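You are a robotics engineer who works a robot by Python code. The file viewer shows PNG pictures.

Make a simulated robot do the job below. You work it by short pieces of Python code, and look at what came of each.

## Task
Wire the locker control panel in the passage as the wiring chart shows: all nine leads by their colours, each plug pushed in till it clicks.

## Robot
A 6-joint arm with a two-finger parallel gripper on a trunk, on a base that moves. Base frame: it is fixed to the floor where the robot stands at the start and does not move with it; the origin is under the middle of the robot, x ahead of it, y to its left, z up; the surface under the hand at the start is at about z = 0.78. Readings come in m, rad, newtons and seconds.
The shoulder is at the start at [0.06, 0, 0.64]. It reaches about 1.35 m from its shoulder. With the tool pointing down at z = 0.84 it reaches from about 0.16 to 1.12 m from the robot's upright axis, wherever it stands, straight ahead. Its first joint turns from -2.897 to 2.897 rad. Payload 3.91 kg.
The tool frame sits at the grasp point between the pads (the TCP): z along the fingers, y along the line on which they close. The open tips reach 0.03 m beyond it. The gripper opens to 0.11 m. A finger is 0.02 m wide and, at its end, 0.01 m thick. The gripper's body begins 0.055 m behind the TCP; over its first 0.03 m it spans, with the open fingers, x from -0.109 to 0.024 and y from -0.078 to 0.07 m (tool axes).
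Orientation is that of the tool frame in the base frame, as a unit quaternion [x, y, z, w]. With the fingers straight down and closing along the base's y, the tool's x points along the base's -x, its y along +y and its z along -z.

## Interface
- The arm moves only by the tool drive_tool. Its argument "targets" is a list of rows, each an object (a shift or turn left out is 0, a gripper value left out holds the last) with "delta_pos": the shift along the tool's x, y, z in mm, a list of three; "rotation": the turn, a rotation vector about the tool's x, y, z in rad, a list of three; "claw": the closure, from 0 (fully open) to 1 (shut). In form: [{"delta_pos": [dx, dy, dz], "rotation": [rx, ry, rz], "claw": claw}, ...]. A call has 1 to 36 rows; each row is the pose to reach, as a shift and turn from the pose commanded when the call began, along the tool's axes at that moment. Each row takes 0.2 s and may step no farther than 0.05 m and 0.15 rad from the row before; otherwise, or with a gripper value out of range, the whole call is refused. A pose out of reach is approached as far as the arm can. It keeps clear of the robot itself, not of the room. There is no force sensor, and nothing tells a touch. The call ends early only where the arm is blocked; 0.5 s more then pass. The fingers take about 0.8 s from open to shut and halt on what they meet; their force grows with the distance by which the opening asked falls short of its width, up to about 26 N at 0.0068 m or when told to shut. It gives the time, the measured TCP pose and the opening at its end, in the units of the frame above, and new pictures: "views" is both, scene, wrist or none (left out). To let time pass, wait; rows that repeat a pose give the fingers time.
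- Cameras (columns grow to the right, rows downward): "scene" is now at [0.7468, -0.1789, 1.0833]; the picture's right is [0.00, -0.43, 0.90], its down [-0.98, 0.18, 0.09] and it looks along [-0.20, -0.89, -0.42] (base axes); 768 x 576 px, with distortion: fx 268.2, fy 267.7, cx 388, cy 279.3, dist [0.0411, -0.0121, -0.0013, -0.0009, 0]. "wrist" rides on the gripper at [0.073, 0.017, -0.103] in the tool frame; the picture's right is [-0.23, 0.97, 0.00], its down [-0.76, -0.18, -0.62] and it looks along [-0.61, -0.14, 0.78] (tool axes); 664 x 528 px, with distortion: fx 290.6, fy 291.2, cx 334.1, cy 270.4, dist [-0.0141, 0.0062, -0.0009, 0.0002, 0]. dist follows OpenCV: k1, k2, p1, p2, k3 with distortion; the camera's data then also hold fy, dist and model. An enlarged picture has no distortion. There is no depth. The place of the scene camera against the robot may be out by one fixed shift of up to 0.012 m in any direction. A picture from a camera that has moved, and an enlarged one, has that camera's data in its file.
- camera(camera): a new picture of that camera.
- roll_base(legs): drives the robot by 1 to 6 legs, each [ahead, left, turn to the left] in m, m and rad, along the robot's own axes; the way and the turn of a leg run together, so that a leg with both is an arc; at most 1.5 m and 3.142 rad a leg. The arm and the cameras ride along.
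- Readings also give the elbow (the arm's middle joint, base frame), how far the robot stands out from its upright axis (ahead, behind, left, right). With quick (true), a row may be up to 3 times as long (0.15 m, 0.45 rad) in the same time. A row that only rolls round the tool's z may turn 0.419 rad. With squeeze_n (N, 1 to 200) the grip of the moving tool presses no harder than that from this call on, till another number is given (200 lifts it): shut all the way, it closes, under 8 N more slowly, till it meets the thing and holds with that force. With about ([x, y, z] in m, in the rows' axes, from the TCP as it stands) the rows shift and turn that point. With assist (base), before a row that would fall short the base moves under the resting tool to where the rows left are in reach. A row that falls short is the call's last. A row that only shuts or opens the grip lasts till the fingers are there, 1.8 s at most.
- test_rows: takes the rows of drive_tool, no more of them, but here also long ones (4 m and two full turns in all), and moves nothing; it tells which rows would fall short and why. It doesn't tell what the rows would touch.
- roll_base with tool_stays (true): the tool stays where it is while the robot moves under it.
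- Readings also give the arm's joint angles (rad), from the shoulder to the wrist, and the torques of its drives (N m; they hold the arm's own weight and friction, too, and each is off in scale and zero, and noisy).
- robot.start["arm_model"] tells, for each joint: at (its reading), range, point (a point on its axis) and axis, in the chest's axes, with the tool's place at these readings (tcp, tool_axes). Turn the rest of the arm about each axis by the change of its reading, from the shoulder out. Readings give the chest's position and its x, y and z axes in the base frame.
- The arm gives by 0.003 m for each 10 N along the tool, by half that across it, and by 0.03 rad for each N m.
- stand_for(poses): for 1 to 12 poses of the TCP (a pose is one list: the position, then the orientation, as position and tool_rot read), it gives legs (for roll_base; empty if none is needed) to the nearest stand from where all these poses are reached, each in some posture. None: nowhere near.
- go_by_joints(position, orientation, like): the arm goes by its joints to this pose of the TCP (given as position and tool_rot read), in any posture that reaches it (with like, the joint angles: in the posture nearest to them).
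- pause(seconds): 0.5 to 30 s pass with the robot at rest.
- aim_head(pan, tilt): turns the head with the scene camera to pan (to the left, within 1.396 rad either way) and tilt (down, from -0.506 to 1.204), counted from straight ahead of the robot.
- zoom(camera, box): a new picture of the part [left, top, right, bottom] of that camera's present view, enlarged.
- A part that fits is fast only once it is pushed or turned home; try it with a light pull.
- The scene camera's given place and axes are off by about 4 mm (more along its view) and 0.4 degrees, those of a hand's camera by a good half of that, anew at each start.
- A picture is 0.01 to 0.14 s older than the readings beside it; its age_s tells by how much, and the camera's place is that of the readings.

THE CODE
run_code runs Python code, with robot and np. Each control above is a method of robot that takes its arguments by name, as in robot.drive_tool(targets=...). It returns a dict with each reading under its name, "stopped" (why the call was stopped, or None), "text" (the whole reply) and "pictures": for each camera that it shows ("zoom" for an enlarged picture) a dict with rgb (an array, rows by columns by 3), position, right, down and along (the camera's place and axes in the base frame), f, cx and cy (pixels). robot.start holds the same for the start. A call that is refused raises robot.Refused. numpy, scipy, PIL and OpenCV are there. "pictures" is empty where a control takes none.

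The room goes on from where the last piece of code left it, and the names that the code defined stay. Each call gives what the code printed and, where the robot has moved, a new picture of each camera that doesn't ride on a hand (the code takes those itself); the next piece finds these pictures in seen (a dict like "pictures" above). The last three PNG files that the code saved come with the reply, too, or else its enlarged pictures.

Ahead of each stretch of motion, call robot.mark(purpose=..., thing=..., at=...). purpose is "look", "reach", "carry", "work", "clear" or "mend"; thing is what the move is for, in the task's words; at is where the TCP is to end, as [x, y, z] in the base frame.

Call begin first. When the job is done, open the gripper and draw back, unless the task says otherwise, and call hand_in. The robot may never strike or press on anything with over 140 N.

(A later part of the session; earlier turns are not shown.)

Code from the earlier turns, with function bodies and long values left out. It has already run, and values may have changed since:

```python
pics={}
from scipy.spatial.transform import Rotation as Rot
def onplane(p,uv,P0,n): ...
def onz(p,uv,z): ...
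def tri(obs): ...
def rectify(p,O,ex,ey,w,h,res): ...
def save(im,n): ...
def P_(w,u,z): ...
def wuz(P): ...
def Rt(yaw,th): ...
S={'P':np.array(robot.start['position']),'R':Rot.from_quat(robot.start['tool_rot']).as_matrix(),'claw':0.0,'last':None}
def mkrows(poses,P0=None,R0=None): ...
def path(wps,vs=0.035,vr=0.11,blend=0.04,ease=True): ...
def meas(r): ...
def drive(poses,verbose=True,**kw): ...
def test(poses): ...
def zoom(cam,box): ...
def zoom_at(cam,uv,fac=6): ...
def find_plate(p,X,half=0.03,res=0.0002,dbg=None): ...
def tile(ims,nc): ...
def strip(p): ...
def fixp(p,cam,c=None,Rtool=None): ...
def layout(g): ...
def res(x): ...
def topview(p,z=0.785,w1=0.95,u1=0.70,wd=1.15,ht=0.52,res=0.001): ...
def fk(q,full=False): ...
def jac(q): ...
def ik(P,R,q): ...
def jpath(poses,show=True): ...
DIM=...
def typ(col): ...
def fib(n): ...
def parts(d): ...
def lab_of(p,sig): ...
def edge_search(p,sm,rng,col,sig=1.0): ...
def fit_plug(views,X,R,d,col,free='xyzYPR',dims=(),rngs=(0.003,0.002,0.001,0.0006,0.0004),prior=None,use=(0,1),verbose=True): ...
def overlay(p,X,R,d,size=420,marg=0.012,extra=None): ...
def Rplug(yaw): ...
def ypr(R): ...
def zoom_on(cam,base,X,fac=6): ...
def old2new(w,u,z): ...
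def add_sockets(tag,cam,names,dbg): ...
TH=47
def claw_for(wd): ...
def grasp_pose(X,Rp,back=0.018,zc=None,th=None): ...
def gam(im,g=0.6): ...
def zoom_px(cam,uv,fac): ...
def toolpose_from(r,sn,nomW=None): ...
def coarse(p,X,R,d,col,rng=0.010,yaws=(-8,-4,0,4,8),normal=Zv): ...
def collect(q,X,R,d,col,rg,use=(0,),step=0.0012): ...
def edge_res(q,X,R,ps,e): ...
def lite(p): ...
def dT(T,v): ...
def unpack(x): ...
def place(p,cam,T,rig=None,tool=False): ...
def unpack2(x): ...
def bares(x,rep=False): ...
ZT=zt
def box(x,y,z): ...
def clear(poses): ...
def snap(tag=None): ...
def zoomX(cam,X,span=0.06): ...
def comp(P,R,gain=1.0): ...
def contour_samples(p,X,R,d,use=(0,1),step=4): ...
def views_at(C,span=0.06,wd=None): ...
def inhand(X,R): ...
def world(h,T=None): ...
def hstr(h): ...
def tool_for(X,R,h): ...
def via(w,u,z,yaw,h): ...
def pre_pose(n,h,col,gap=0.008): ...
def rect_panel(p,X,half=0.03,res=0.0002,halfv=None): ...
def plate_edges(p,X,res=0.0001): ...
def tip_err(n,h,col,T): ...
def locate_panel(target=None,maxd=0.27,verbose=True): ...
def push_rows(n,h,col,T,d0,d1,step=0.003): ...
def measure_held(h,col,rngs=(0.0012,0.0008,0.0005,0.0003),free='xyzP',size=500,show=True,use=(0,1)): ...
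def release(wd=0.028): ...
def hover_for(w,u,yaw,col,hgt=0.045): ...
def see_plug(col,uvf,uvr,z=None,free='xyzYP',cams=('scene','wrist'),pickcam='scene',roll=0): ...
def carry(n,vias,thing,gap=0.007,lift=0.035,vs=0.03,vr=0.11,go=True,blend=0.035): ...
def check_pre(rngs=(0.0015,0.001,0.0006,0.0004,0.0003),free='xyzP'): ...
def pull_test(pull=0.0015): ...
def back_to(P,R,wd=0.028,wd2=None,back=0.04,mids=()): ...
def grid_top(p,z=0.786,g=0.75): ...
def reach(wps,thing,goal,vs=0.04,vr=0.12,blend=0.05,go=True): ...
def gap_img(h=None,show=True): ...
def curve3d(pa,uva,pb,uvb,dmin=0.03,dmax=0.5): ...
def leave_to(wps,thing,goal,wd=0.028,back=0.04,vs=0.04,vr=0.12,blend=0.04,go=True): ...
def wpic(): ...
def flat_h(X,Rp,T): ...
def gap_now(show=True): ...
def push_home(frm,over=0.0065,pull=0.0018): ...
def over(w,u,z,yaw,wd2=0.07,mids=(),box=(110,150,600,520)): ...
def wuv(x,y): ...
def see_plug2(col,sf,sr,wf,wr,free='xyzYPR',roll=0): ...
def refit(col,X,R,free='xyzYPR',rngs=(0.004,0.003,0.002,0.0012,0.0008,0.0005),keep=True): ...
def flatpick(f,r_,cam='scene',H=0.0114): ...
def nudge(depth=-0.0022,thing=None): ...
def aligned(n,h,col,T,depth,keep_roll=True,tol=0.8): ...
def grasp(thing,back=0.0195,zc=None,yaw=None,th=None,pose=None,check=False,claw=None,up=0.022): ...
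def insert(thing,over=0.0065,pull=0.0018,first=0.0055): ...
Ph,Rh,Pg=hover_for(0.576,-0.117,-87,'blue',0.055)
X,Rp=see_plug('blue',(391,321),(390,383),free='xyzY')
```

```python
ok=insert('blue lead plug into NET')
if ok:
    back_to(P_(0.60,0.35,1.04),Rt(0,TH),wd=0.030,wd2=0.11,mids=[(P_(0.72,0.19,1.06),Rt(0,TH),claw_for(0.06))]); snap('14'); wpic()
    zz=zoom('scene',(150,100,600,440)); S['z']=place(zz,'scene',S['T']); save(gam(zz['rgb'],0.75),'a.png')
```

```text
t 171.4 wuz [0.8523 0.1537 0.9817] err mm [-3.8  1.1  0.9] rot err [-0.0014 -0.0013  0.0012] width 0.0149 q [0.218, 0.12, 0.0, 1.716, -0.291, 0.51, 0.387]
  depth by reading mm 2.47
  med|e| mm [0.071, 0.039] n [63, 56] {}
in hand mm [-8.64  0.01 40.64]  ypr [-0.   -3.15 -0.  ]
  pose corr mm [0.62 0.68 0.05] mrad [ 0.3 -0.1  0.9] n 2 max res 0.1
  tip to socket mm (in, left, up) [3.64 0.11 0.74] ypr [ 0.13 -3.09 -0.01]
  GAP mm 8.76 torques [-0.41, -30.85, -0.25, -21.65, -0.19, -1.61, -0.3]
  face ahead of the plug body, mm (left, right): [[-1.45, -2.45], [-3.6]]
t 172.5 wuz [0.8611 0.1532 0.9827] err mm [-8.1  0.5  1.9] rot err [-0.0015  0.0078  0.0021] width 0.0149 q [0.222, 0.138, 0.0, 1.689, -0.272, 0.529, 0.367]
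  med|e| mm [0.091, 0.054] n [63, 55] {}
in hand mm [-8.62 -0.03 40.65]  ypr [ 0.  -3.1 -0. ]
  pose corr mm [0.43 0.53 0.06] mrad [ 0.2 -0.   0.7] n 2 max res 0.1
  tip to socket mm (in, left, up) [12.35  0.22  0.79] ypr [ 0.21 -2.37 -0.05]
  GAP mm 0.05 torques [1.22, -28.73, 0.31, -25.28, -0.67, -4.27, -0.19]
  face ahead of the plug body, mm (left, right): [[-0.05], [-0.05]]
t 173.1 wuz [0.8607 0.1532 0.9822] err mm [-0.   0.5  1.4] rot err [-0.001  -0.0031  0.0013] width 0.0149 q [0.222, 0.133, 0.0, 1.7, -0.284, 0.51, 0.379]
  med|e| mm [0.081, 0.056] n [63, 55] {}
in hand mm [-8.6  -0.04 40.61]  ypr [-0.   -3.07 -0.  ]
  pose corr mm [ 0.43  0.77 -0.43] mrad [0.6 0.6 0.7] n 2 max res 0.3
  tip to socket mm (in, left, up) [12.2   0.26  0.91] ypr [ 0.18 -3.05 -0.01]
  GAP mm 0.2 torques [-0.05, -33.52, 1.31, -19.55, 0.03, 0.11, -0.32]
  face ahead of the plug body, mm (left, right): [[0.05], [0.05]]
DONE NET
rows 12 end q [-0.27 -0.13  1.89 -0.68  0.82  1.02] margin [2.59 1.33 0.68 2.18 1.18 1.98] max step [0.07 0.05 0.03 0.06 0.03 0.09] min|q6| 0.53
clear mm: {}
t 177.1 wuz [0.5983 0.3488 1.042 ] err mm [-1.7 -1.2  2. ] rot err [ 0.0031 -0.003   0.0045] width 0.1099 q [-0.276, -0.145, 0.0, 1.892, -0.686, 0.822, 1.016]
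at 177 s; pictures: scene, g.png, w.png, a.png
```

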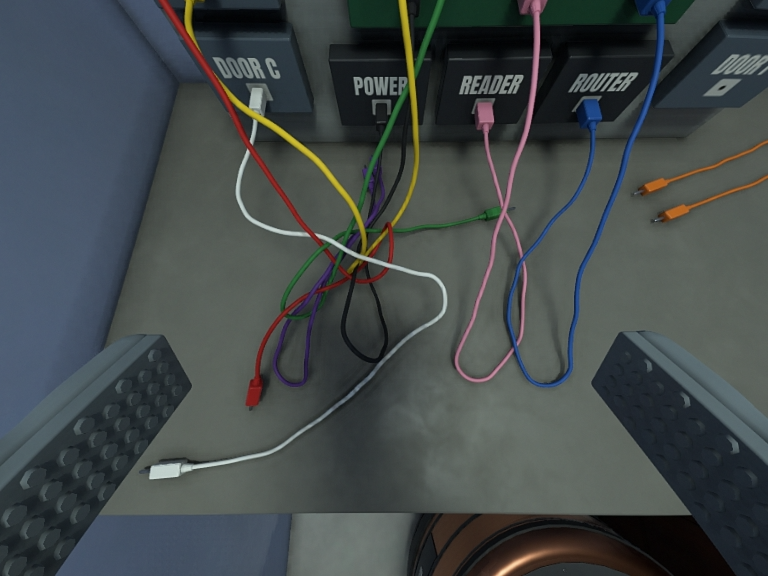

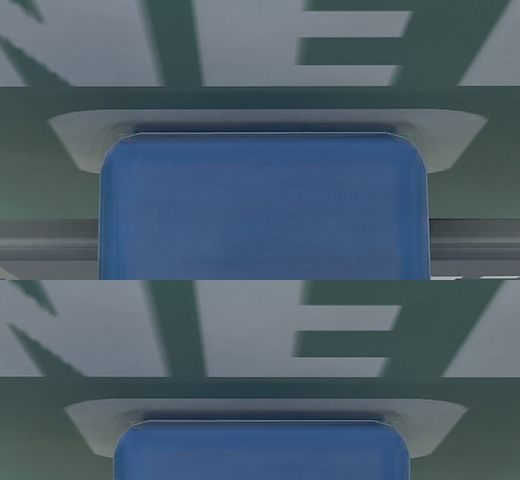

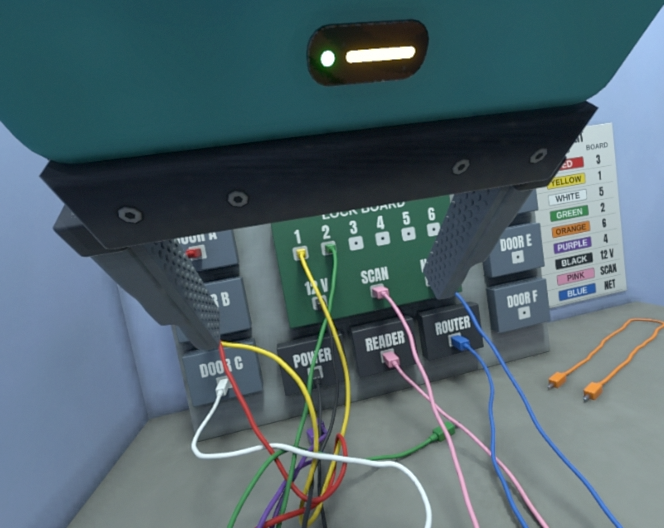

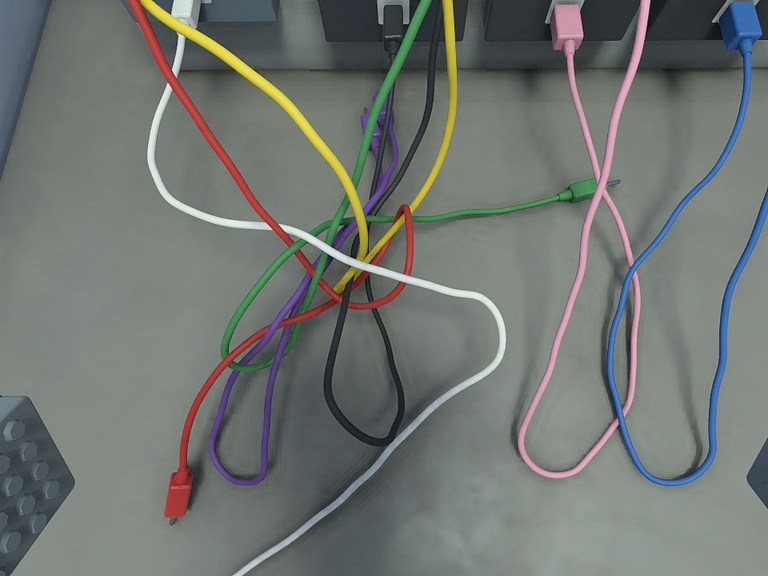

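```python
sn=S['snap']; C=onz(sn['scene'],(254,393),ZT+0.008); z=zoomX('scene',C,0.07); z['fing']=(S['T'],0.11); d=DIM['jack']; ims=[]
for pit in(0,15,30):
    R=Rplug(168)@Rot.from_rotvec([0,np.radians(pit),0]).as_matrix(); Cc=onz(sn['scene'],(254,392),ZT+0.0057+0.0137*np.sin(np.radians(pit))*1.3); X=Cc+R[:,0]*0.0137
    X,R,_=fit_plug([z],X,R,d,'red','xyzYPR',rngs=(0.003,0.002,0.0012,0.0008,0.0005),prior=[.004,.004,.004,1,1,1]); print(wuz(X),ypr(R)); ims.append(overlay(z,X,R,d,330,0.01))
save(tile(ims,3),'b.png')
zz=zoom('scene',(255,195,425,322)); save(gam(zz['rgb'],0.7),'a.png')
zz=zoom('wrist',(280,0,450,135)); save(gam(zz['rgb'],0.7)[::-1,::-1],'c.png')
```

```text
med|e| mm [0.13] n [181] {}
[0.5722 0.5049 0.7622] [177.42  -3.14 -11.69]
  med|e| mm [0.121] n [167] {}
[0.5786 0.4914 0.7907] [165.79  22.49 -22.84]
  med|e| mm [0.132] n [164] {}
[0.5791 0.4902 0.7933] [165.18  23.28 -23.82]
at 177 s; pictures: b.png, a.png, c.png
```

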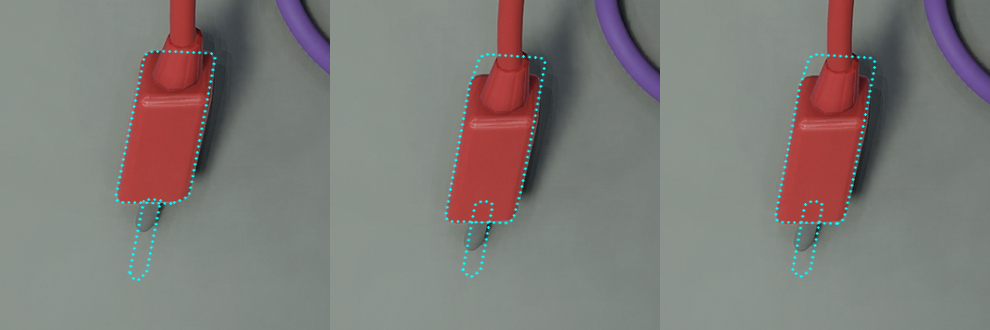

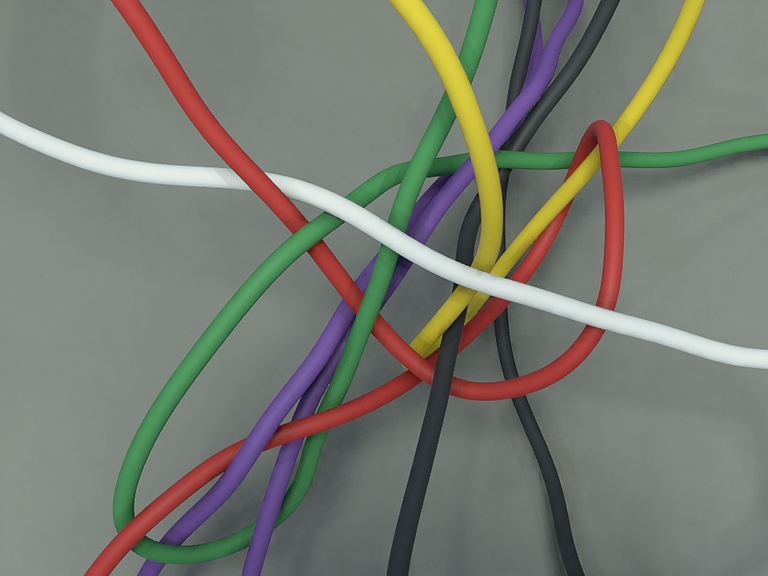

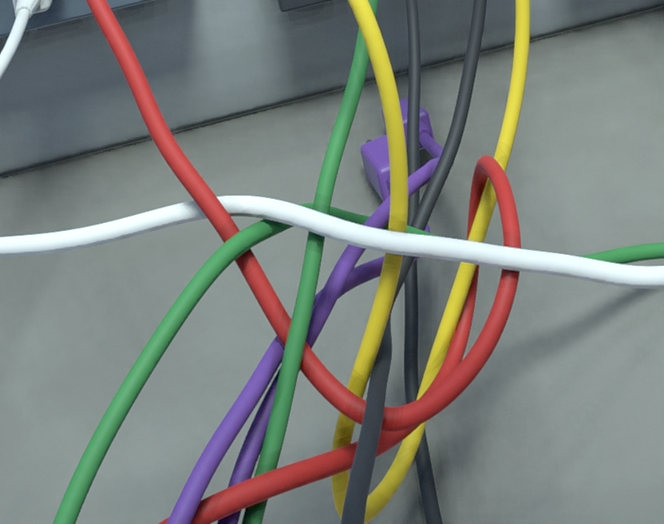

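```python
fw=flatpick((150,472),(181,470)); print(fw)
Ph,Rh,Pg=hover_for(fw[0][0],fw[0][1],fw[1],'white',0.04)
reach([(Ph+P_(0.0,-0.03,0.06),Rt(fw[1]-20,TH),claw_for(0.04)),(Ph,Rh,claw_for(0.028))],'white lead, second plug',Pg,blend=0.06); wpic()
```

```text
(array([0.5196, 0.5777]), 92.7, 28.9)
rows 15 end q [-0.25  0.1   2.    1.01  0.78 -1.61] margin [2.58 1.32 0.53 1.85 1.22 1.39] max step [0.01 0.04 0.03 0.21 0.08 0.28] min|q6| 0.43
clear mm: {}
every row is in reach
t 180.8 wuz [0.5197 0.5426 0.8513] err mm [-1.5 -1.1  1.9] rot err [-0.0012  0.0005  0.0016] width 0.028 q [-0.251, 0.089, 0.0, 2.004, 1.005, 0.784, -1.604]
at 181 s; pictures: scene, w.png
```

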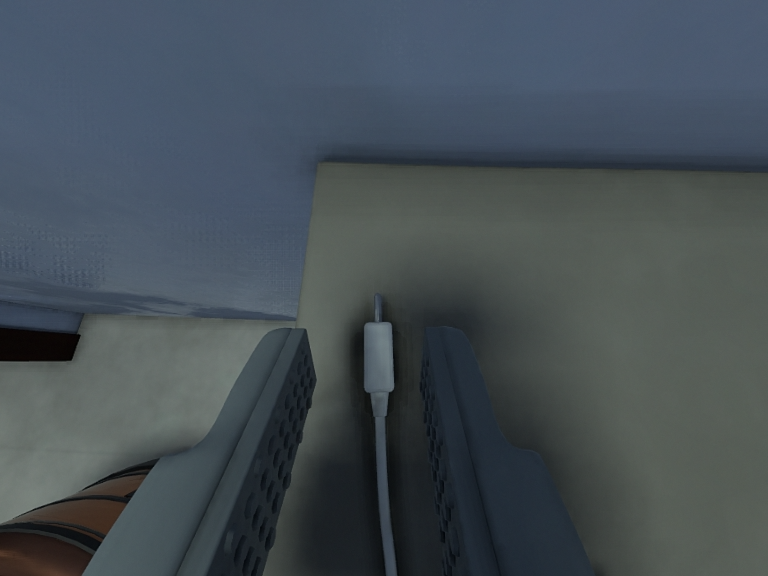

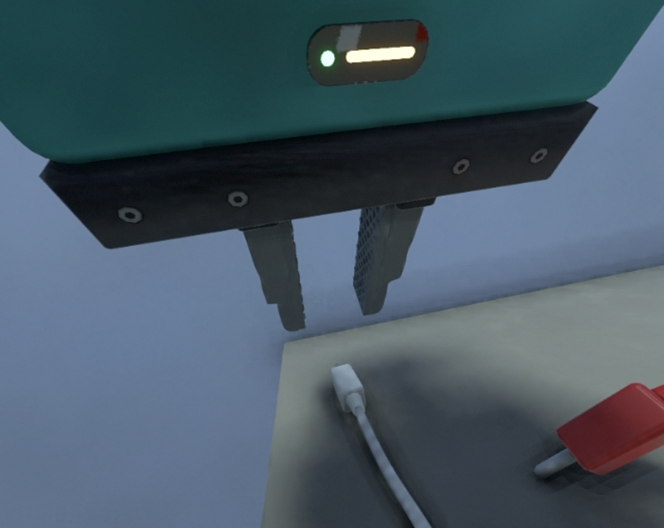

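```python
zr=z; sn=S['snap']
a,_=tri([(pics['s14'],np.array([253.,402.])),(sn['wrist'],np.array(wuv(578,447),float))]); zw=zoomX('wrist',a,0.06)
R=Rplug(166)@Rot.from_rotvec([0,np.radians(35),0]).as_matrix()@Rot.from_rotvec([np.radians(-15),0,0]).as_matrix()
Xr,Rr,_=fit_plug([zr,zw],a,R,DIM['jack'],'red','xyzYPR',rngs=(0.004,0.003,0.002,0.0012,0.0008,0.0005)); print('red',wuz(Xr),ypr(Rr)); save(tile([overlay(v,Xr,Rr,DIM['jack'],300,0.008) for v in(zr,zw)],2),'b.png'); RED2=(Xr,Rr)
X,Rp=see_plug('white',(378,323),(379,391),free='xyY')
if abs(wuz(X)[0]-0.52)<0.006 and abs(ypr(Rp)[0]-94)<5:
    h=grasp('white lead, second plug',back=0.0195,zc=ZT+0.0014)
    if abs(S['last']['width']-0.0109)<0.0012:
        carry('5',[(0.54,0.47,0.95,70),(0.63,0.28,1.02,28),(0.79,0.185,1.042,3)],'white lead plug to board socket 5',lift=0.07,vs=0.04,blend=0.05); wpic()
```

```text
med|e| mm [0.12, 0.052] n [133, 167] {}
red [0.5798 0.4921 0.7901] [152.15  40.33 -36.4 ]
  med|e| mm [0.102, 0.084] n [169, 120] {}
white front [0.519  0.5788 0.7864] ypr [94.29  0.    0.  ] centre above table 5.7
clear mm: {'fingers': {'table': 0}, 'cam': {'table': 28}}
t 182.5 wuz [0.5223 0.5437 0.8089] err mm [-1.1 -0.8  0.8] rot err [0.0005 0.0021 0.0003] width 0.0111 q [-0.244, 0.131, 0.0, 2.037, 1.072, 0.771, -1.721]
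expected in hand mm [-7.01  0.   41.33]  ypr [-0.    0.02 -0.  ] width 0.0111 W 0.0114
rows 21 end q [ 0.17  0.11  1.6  -0.29  0.65  0.4 ] margin [2.62 1.23 0.55 1.82 1.2  1.32] max step [0.03 0.06 0.06 0.1  0.03 0.14] min|q6| 0.59
clear mm: {'fingers': {'panel': 26}, 'head': {'panel': 22}}
every row is in reach
t 187.8 wuz [0.8412 0.1807 1.0596] err mm [-1.3  0.1  1.2] rot err [0.0046 0.0002 0.0081] width 0.0111 q [0.176, 0.096, 0.0, 1.602, -0.274, 0.651, 0.38]
  med|e| mm [0.099, 0.038] n [94, 37] {}
in hand mm [-6.82 -0.24 41.46]  ypr [-0.  -0.8 -0. ]
   scene F off [0.66 1.5 ] size 21.1 18.6 q 0.68 ok
   scene E off [0.35 0.65] size 21.1 19.09 q 0.91 ok
   scene 3 off [-0.6  -0.19] size 21.16 19.19 q 1.0 ok
   scene 4 off [-0.64 -0.11] size 21.29 19.18 q 1.0 ok
   scene 5 off [-0.57 -0.06] size 21.1 19.12 q 1.0 ok
   scene 6 off [-0.56 -0.01] size 21.1 19.17 q 1.0 ok
   wrist F off [-0.39  0.19] size 21.2 19.2 q 1.0 ok
   wrist E off [-0.4   0.09] size 21.2 19.2 q 1.0 ok
   wrist D off [-0.42 -0.02] size 21.19 19.19 q 1.0 ok
   wrist 3 off [-0.54 -0.01] size 21.1 19.22 q 1.0 ok
   wrist 4 off [-0.55 -0.05] size 21.3 19.26 q 1.0 ok
  pose corr mm [-0.01  0.61  0.11] mrad [ 0.1  0.5 -0.6] n 11 max res 1.0
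  tip to socket mm (in, left, up) [-6.53  0.36 -1.33] ypr [ 0.37 -0.69  0.23]
at 188 s; pictures: scene, b.png, a.png, w.png
```

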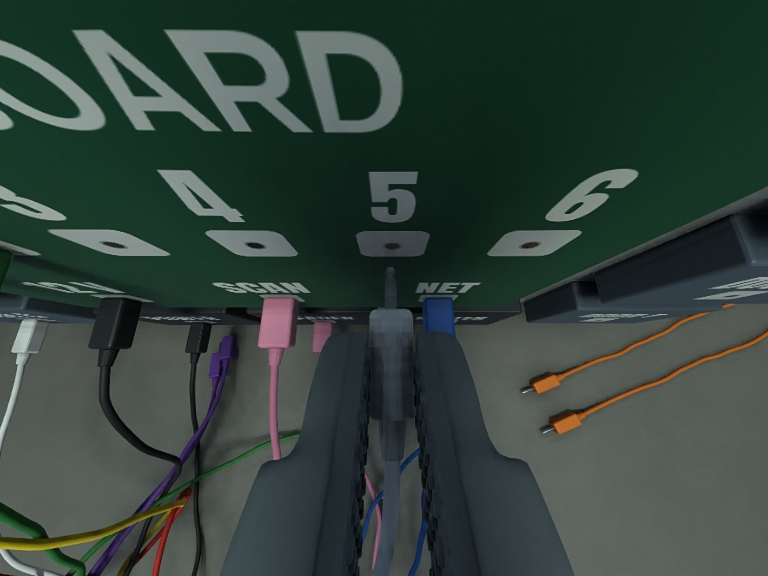

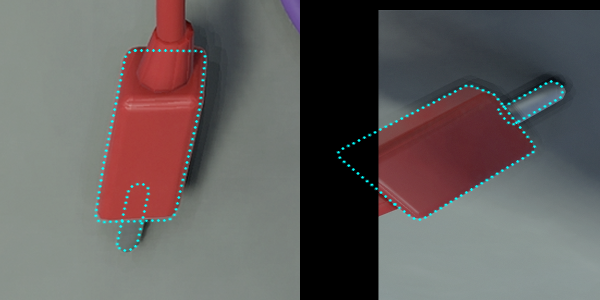

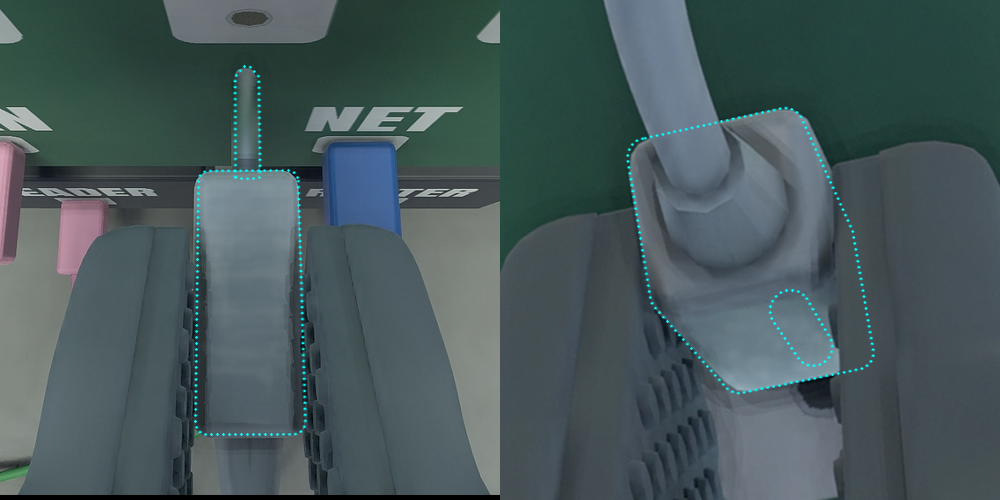

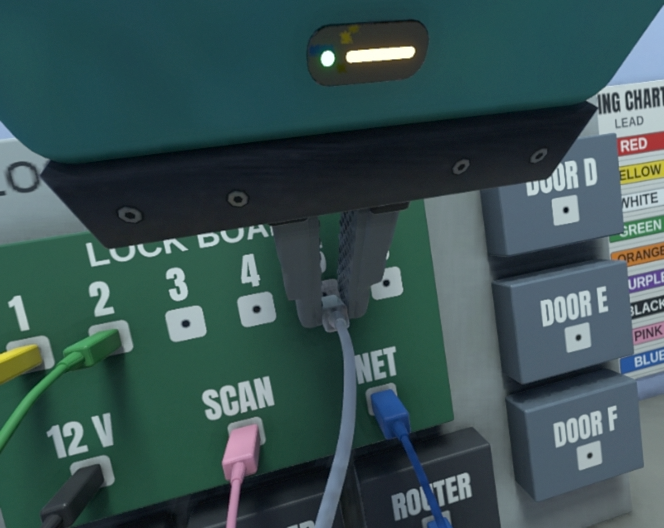

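```python
ok=insert('white lead plug into board socket 5')
if ok:
    back_to(P_(0.53,0.42,0.95),Rt(0,TH),wd=0.026,wd2=0.07,mids=[(P_(0.70,0.23,1.09),Rt(0,TH),claw_for(0.04)),(P_(0.56,0.37,1.02),Rt(0,TH))]); snap('15'); wpic()
```

```text
t 188.9 wuz [0.852  0.1798 1.0616] err mm [-2.6 -0.4  1.9] rot err [0.0044 0.0048 0.0063] width 0.0111 q [0.18, 0.113, 0.0, 1.578, -0.269, 0.661, 0.374]
  depth by reading mm 3.17
t 190.0 wuz [0.8632 0.1801 1.0621] err mm [-6.1 -0.1  2.4] rot err [0.0026 0.0135 0.0064] width 0.0111 q [0.185, 0.136, 0.0, 1.548, -0.253, 0.677, 0.358]
  med|e| mm [0.073, 0.048] n [50, 37] {}
in hand mm [-6.86 -0.24 41.48]  ypr [-0.   -0.88 -0.  ]
  pose corr mm [0.03 1.04 0.1 ] mrad [ 0.2 -0.8 -0.7] n 9 max res 1.3
  tip to socket mm (in, left, up) [13.92 -0.15  0.44] ypr [ 0.29 -0.05  0.18]
  GAP mm 0.08 torques [2.63, -28.95, 0.2, -27.29, -0.97, -4.49, 0.04]
  face ahead of the plug body, mm (left, right): [[-0.05], [-0.05]]
t 190.7 wuz [0.8613 0.1801 1.0604] err mm [ 0.4 -0.1  0.7] rot err [ 0.0027 -0.0047  0.0046] width 0.0111 q [0.183, 0.126, 0.0, 1.564, -0.269, 0.651, 0.372]
  med|e| mm [0.08, 0.065] n [50, 37] {}
in hand mm [-6.86 -0.24 41.51]  ypr [-0.   -0.85 -0.  ]
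  pose corr mm [ 0.31  0.76 -0.09] mrad [ 0.2 -0.6  0.5] n 8 max res 1.1
  tip to socket mm (in, left, up) [13.94 -0.14  0.5 ] ypr [ 0.3  -1.11  0.2 ]
  GAP mm 0.06 torques [-0.31, -34.83, 0.69, -19.14, -0.25, -0.13, 0.01]
  face ahead of the plug body, mm (left, right): [[-0.05], [-0.05]]
DONE 5
rows 14 end q [-0.47 -0.1   2.03 -0.86  0.84  1.36] margin [2.4  1.31 0.54 2.   1.16 1.64] max step [0.07 0.05 0.05 0.06 0.03 0.1 ] min|q6| 0.68
clear mm: {}
t 195.2 wuz [0.5282 0.4211 0.9531] err mm [-1.8  1.1  3.1] rot err [ 0.0017 -0.0015  0.0018] width 0.0703 q [-0.475, -0.115, 0.0, 2.03, -0.867, 0.841, 1.363]
at 195 s; pictures: scene, g.png, w.png
```

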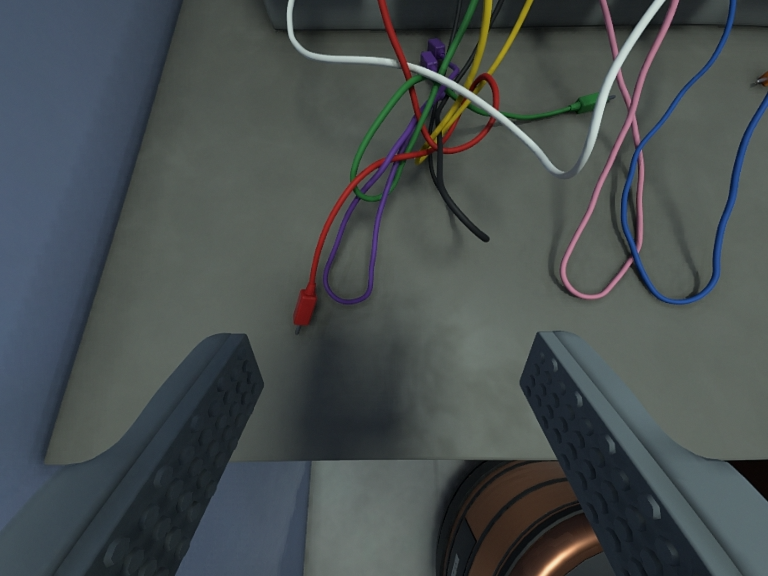

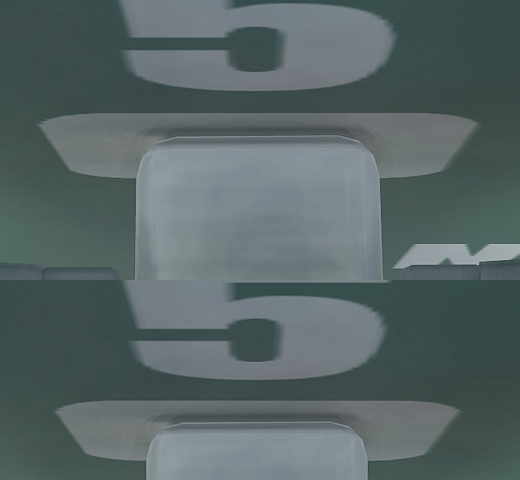

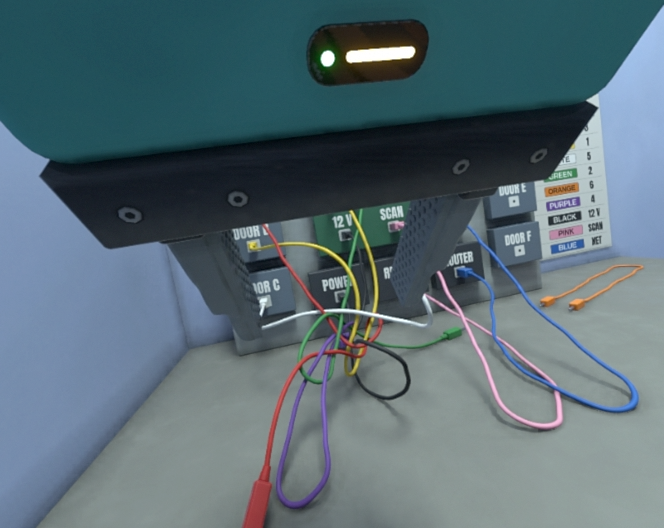

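```python
sn=S['snap']
wr=[wuv(x,y) for x,y in[(331,370),(325,400),(324,430),(327,460),(325,480),(312,497),(295,505)]]
print('right leg\n',curve3d(sn['scene'],[(388,185),(380,212),(375,240),(372,265),(371,285),(365,296),(350,302)],sn['wrist'],wr))
wl=[wuv(x,y) for x,y in[(322,360),(300,400),(290,430),(284,460),(279,485),(283,500),(295,505)]]
print('left leg\n',curve3d(sn['scene'],[(370,183),(350,212),(337,245),(327,275),(330,294)],sn['wrist'],wl))
print('tangle',wuz(tri([(sn['scene'],np.array([433.,148])),(sn['wrist'],np.array(wuv(348,347),float))])[0]),wuz(tri([(sn['scene'],np.array([455.,88])),(sn['wrist'],np.array(wuv(350,311),float))])[0]))
zz=zoom('scene',(270,20,540,222)); save(gam(zz['rgb'],0.7),'a.png')
zz=zoom('wrist',(235,280,425,430)); save(gam(zz['rgb'],0.7)[::-1,::-1],'c.png') if False else None
zz=zoom('wrist',(663-420,527-420,663-250,527-285)); save(gam(zz['rgb'],0.7)[::-1,::-1],'c.png')
```

```text
right leg
 [[0.693  0.4219 0.8092 0.1061]
 [0.6712 0.4289 0.8025 0.0209]
 [0.6435 0.4328 0.8058 0.0664]
 [0.6217 0.435  0.806  0.0127]
 [0.5951 0.433  0.8425 0.0745]
 [0.5992 0.4411 0.7939 0.1947]
 [0.5956 0.4541 0.7876 0.216 ]]
left leg
 [[0.6789 0.4356 0.8312 0.0824]
 [0.6614 0.452  0.8191 0.091 ]
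 [0.6374 0.4628 0.8098 0.1215]
 [0.6205 0.4755 0.784  0.0091]
 [0.5912 0.4605 0.8347 0.0381]]
tangle [0.6967 0.3908 0.8464] [0.7094 0.3811 0.8802]
at 195 s; pictures: a.png, c.png
```

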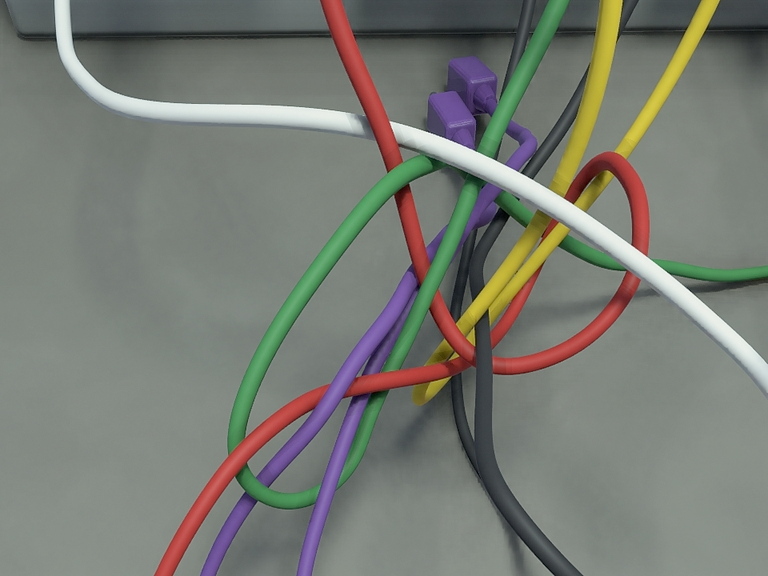

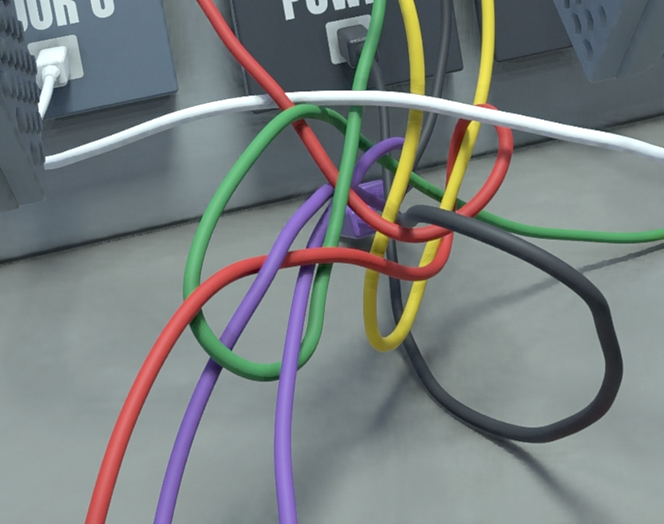

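```python
def corner_pose(w,u,zc,yaw,th=TH):
    R=Rt(yaw,th); return P_(w,u,zc)-R@np.array([0.01,0,0.03]),R
Pg,Rg=corner_pose(0.618,0.4375,ZT+0.002,-3); Pc,Rc=comp(Pg+[0,0,0.03],Rg)
pp=path([(Pc+P_(-0.02,0,0.03),Rc,claw_for(0.025)),(Pc,Rc,claw_for(0.018))],vs=0.032); jpath(pp); clear(pp)
robot.mark(purpose='mend',thing='purple lead, slid under the POWER plug: reach for its loop',at=Pg.tolist()); drive(pp); snap(); wpic()
```

```text
rows 6 end q [-0.4   0.08  2.05 -1.03  0.7   1.58] margin [2.4  1.38 0.52 1.83 1.19 1.42] max step [0.01 0.04 0.01 0.04 0.03 0.05] min|q6| 0.7
clear mm: {'fingers': {'table': 30}}
t 197.3 wuz [0.6018 0.4377 0.8399] err mm [-2.9  0.4  1.7] rot err [-0.0004  0.0048 -0.    ] width 0.0185 q [-0.4, 0.068, 0.0, 2.051, -1.025, 0.71, 1.573]
at 197 s; pictures: scene, w.png
```

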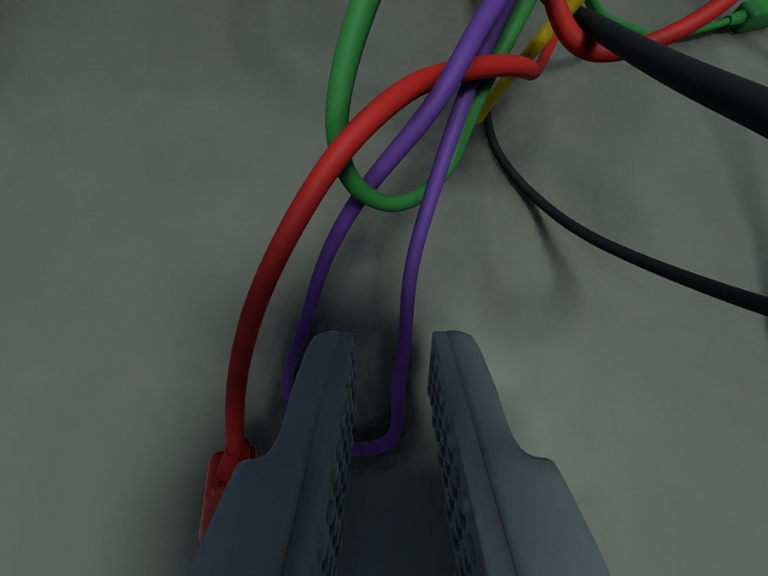

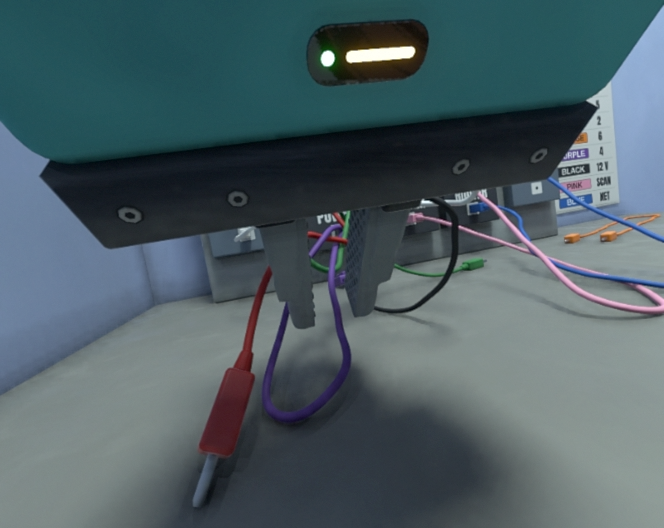

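```python
print(wuz(onz(S['snap']['scene'],[(403,350),(399,410)],0.792)))
Pg,Rg=corner_pose(0.617,0.4338,ZT+0.0025,-3); Pc,Rc=comp(Pg,Rg)
drive(path([(Pc,Rc)],vs=0.018)+[(Pc,Rc,1.0)],squeeze_n=10)
print('width',S['last']['width'])
if 0.002<S['last']['width']<0.006:
    P1=S['P']+P_(-0.12,0.015,0.055)
    robot.mark(purpose='mend',thing='purple lead: draw it out of the tangle',at=P1.tolist())
    r=drive(path([(S['P']+P_(-0.015,0,0.02),S['R']),(P1,S['R'])],vs=0.02)); print(r['joint torques'])
snap(); wpic()
```

```text
[[0.6269 0.432  0.792 ]
 [0.607  0.4349 0.792 ]]
t 199.2 wuz [0.6023 0.4336 0.8114] err mm [-1.5 -0.4  2.1] rot err [ 0.0007  0.0004 -0.0003] width 0.0036 q [-0.396, 0.087, 0.0, 2.089, -1.098, 0.677, 1.663]
width 0.0036
t 201.5 wuz [0.4821 0.4476 0.8659] err mm [-1.7 -1.4  1.6] rot err [-0.0012  0.0001 -0.0011] width 0.0036 q [-0.586, -0.059, 0.0, 2.142, -0.995, 0.866, 1.66]
[-0.69, -20.31, 0.19, -19.61, -0.62, 0.01, -0.12]
at 202 s; pictures: scene, w.png
```

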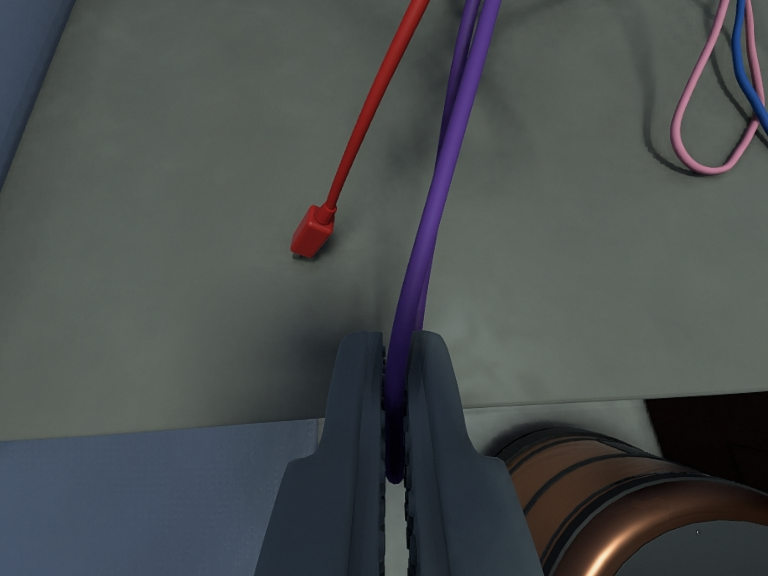

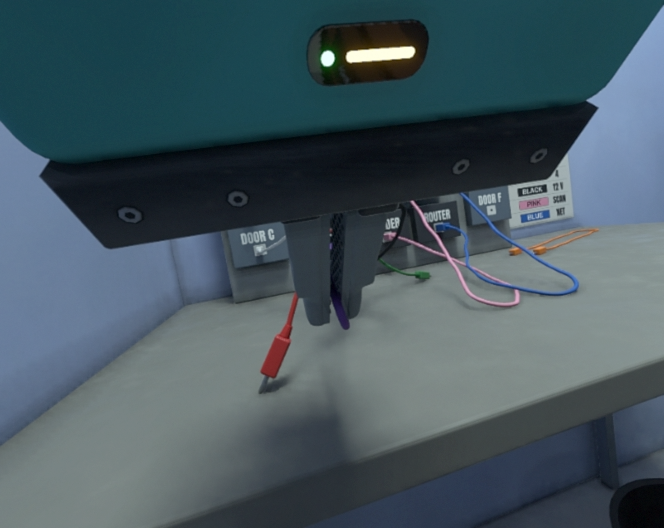

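```python
print('G1',wuz(onz(S['snap']['wrist'],wuv(422,276),ZT+0.006)))
tip=S['P']+S['R']@np.array([0.005,0,0.025]); print(wuz(tip))
def tip_pose(w,u,z,yaw,th):
    R=Rt(yaw,th); return P_(w,u,z)-R@np.array([0.005,0,0.025]),R
t=wuz(tip); P1,R1=tip_pose(t[0]-0.055,t[1]+0.003,t[2]+0.025,-8,70)
pp=path([(P1,R1)],vs=0.018,vr=0.09); jpath(pp); print(test(pp)); r=drive(pp); print(r['joint torques']); snap(); wpic()
zz=zoom('scene',(230,40,560,290)); save(gam(zz['rgb'],0.7),'a.png')
```

```text
G1 [0.7896 0.2391 0.7867]
[0.4988 0.4482 0.8436]
rows 6 end q [-0.79 -0.04  2.24 -1.4   1.19  2.12] margin [2.08 1.41 0.33 1.46 0.82 0.88] max step [0.05 0.01 0.02 0.1  0.08 0.12] min|q6| 0.88
every row is in reach
t 203.3 wuz [0.4219 0.4538 0.8828] err mm [-0.3 -0.5  0.9] rot err [ 0.0009 -0.0047  0.0027] width 0.0036 q [-0.791, -0.054, 0.0, 2.243, -1.405, 1.192, 2.121]
[-1.49, -19.81, 0.19, -17.43, -0.86, 0.58, -0.14]
at 204 s; pictures: scene, w.png, a.png
```

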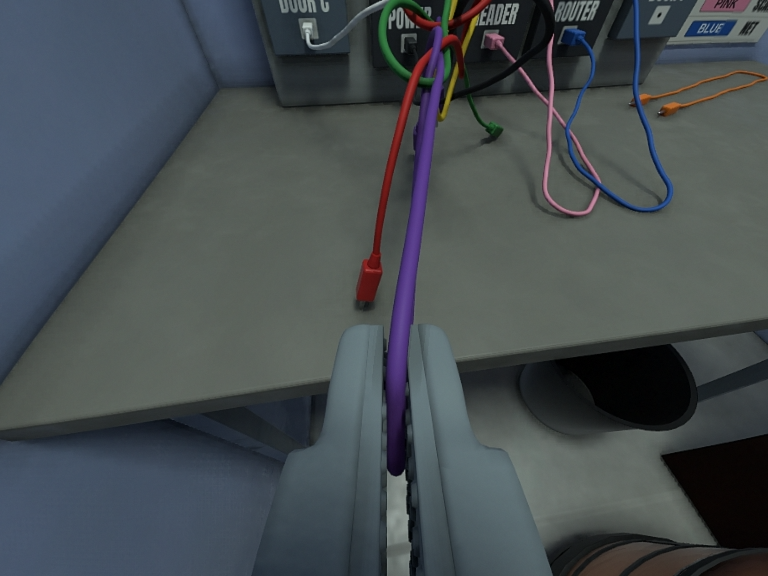

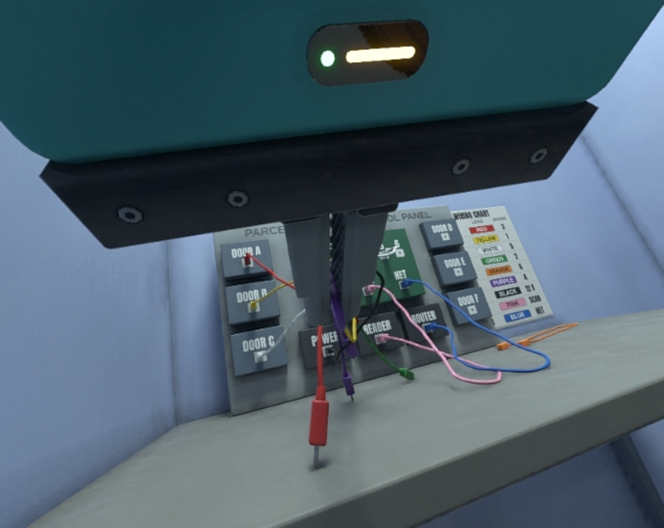

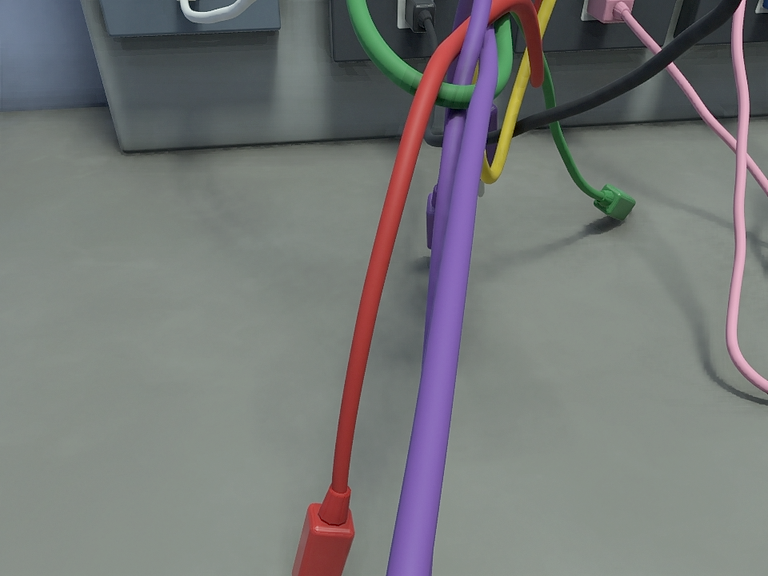

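```python
zz=zoom('wrist',(663-425,527-425,663-275,527-275)); save(gam(zz['rgb'],0.7)[::-1,::-1],'c.png')
zz=zoom('scene',(350,0,560,160)); save(gam(zz['rgb'],0.7),'a.png')
sn=S['snap']
def T2(s,w): 
    X,e=tri([(sn['scene'],np.array(s,float)),(sn['wrist'],np.array(wuv(*w),float))]); return wuz(X),e
print('G1',T2((495,131),(407,373))); print('red',T2((369,282),(319,420))); print('purple low',T2((418,143),(349,385))); print('yellow apex',T2((443,119),(354,341)))
```

```text
G1 (array([0.7609, 0.2703, 0.7941]), [array([ 0.4, -0. ]), array([ 0.2, -0.1])])
red (array([0.5279, 0.4538, 0.8083]), [array([-1.7, -0.2]), array([-1.5,  0.2])])
purple low (array([0.7241, 0.3775, 0.8034]), [array([0.8, 0.1]), array([ 0.7, -0.1])])
yellow apex (array([0.6424, 0.3807, 0.8568]), [array([-0.1, -0. ]), array([-0.,  0.])])
at 204 s; pictures: c.png, a.png
```

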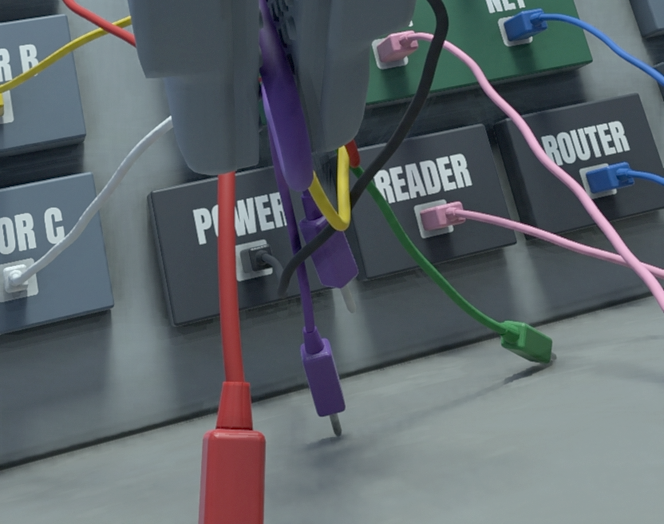

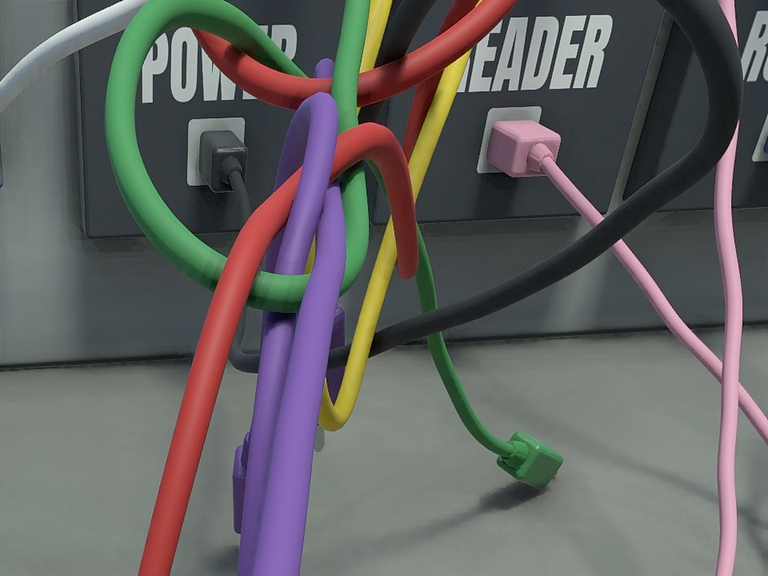

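```python
def tipnow(): return wuz(S['P']+S['R']@np.array([0.005,0,0.025]))
def pull_to(w,u,z,yaw,th,vs=0.018):
    P1,R1=tip_pose(w,u,z,yaw,th); pp=path([(P1,R1)],vs=vs,vr=0.09); jpath(pp); t=test(pp); print(t)
    if t.startswith('every'): r=drive(pp); print(r['joint torques']); snap()
print(tipnow()); pull_to(0.39,0.44,0.945,-6,80); wpic()
zz=zoom('scene',(260,20,560,330)); save(gam(zz['rgb'],0.7),'a.png')
```

```text
[0.4438 0.4512 0.8686]
rows 7 end q [-0.91 -0.14  2.26 -1.49  1.36  2.09] margin [1.96 1.32 0.31 1.37 0.65 0.88] max step [0.02 0.02 0.   0.02 0.03 0.01] min|q6| 1.2
every row is in reach
t 206.0 wuz [0.3655 0.4416 0.9568] err mm [-0.9 -0.9  2.5] rot err [ 0.0002 -0.0001 -0.0037] width 0.0036 q [-0.913, -0.15, 0.0, 2.257, -1.489, 1.367, 2.087]
[-1.12, -14.39, 0.8, -18.39, -1.19, 0.52, -0.15]
at 206 s; pictures: scene, w.png, a.png
```

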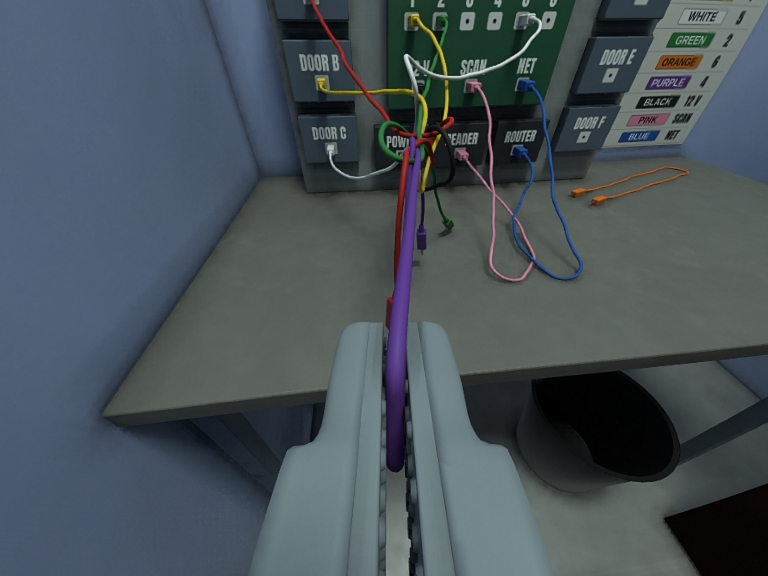

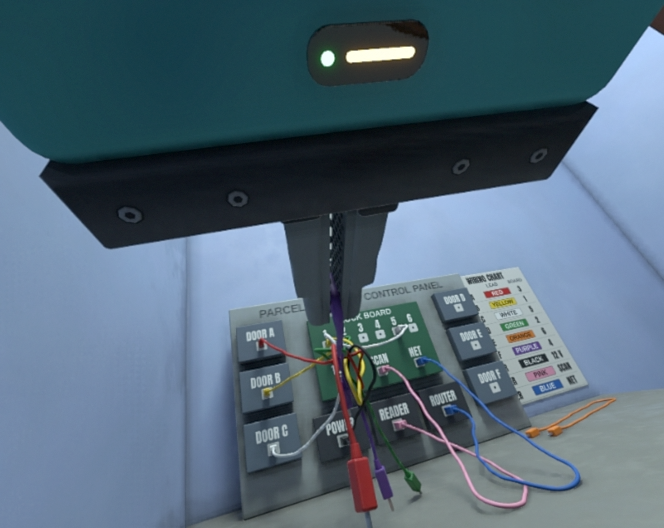

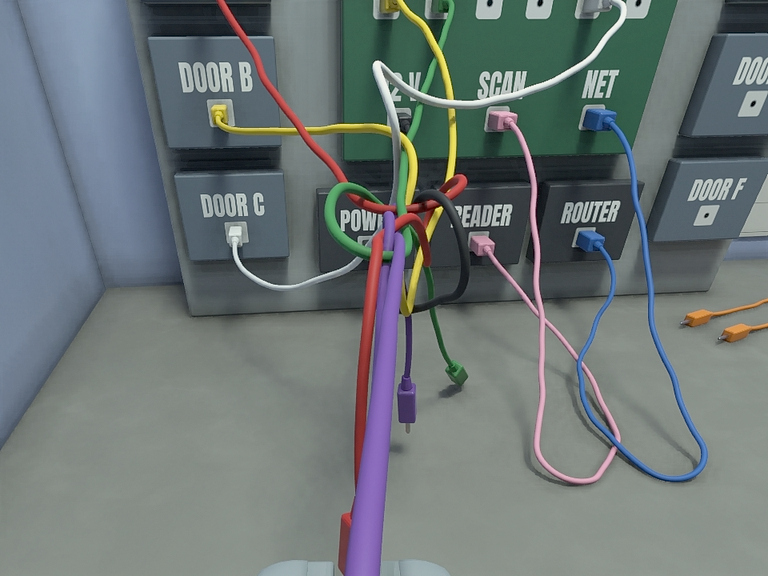

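```python
zz=zoom('wrist',(663-400,527-425,663-280,527-325)); save(gam(zz['rgb'],0.7)[::-1,::-1],'c.png')
zz=zoom('scene',(350,105,478,201)); save(gam(zz['rgb'],0.7),'a.png'); sn=S['snap']
print('G1',T2((447,223),(413,481))); print('purple low',T2((422,239),(384,484))); print('yellow apex',T2((422,191),(360,404))); print('green left',T2((379,130),(316,351)))
```

```text
G1 (array([0.7318, 0.3058, 0.7985]), [array([0.9, 0.1]), array([ 1. , -0.3])])
purple low (array([0.6533, 0.3663, 0.8216]), [array([0.2, 0. ]), array([ 0.2, -0. ])])
yellow apex (array([0.6093, 0.3821, 0.9053]), [array([0.3, 0. ]), array([ 0.3, -0.1])])
green left (array([0.5783, 0.4247, 0.9658]), [array([2. , 0.4]), array([ 1.4, -0.1])])
at 206 s; pictures: c.png, a.png
```

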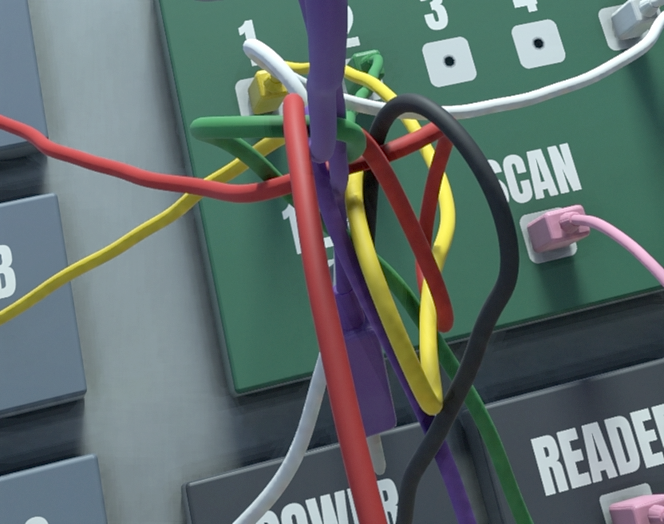

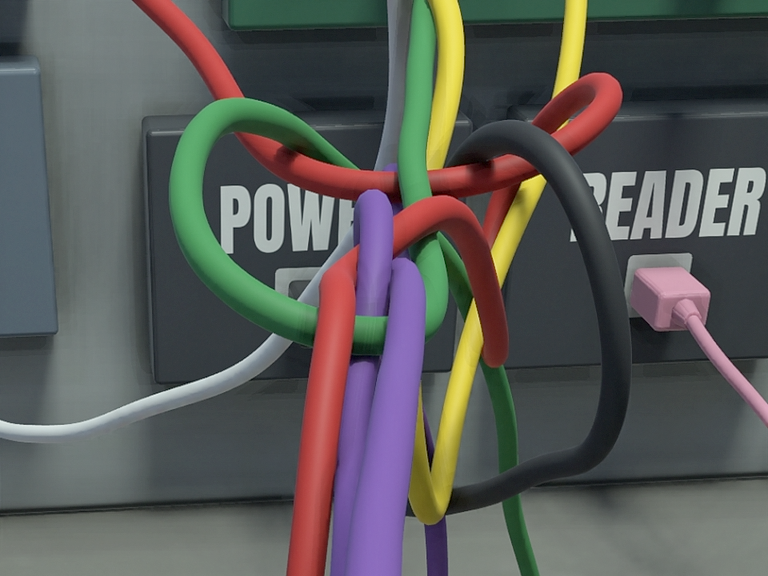

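```python
pull_to(0.40,0.435,1.14,-6,54,vs=0.022); wpic()
zz=zoom('scene',(260,20,560,330)); save(gam(zz['rgb'],0.7),'a.png')
```

```text
rows 11 end q [-0.79 -0.22  1.79 -0.92  1.37  1.41] margin [1.96 1.24 0.33 1.4  0.64 0.95] max step [0.01 0.02 0.06 0.06 0.02 0.07] min|q6| 1.3
every row is in reach
t 208.8 wuz [0.3832 0.4353 1.1605] err mm [ 0.4 -1.5  1.8] rot err [-0.0021  0.0037  0.0006] width 0.0036 q [-0.796, -0.23, 0.0, 1.785, -0.922, 1.375, 1.405]
[-2.11, -13.22, 0.19, -20.88, -1.28, -0.18, -0.11]
at 210 s; pictures: scene, w.png, a.png
```

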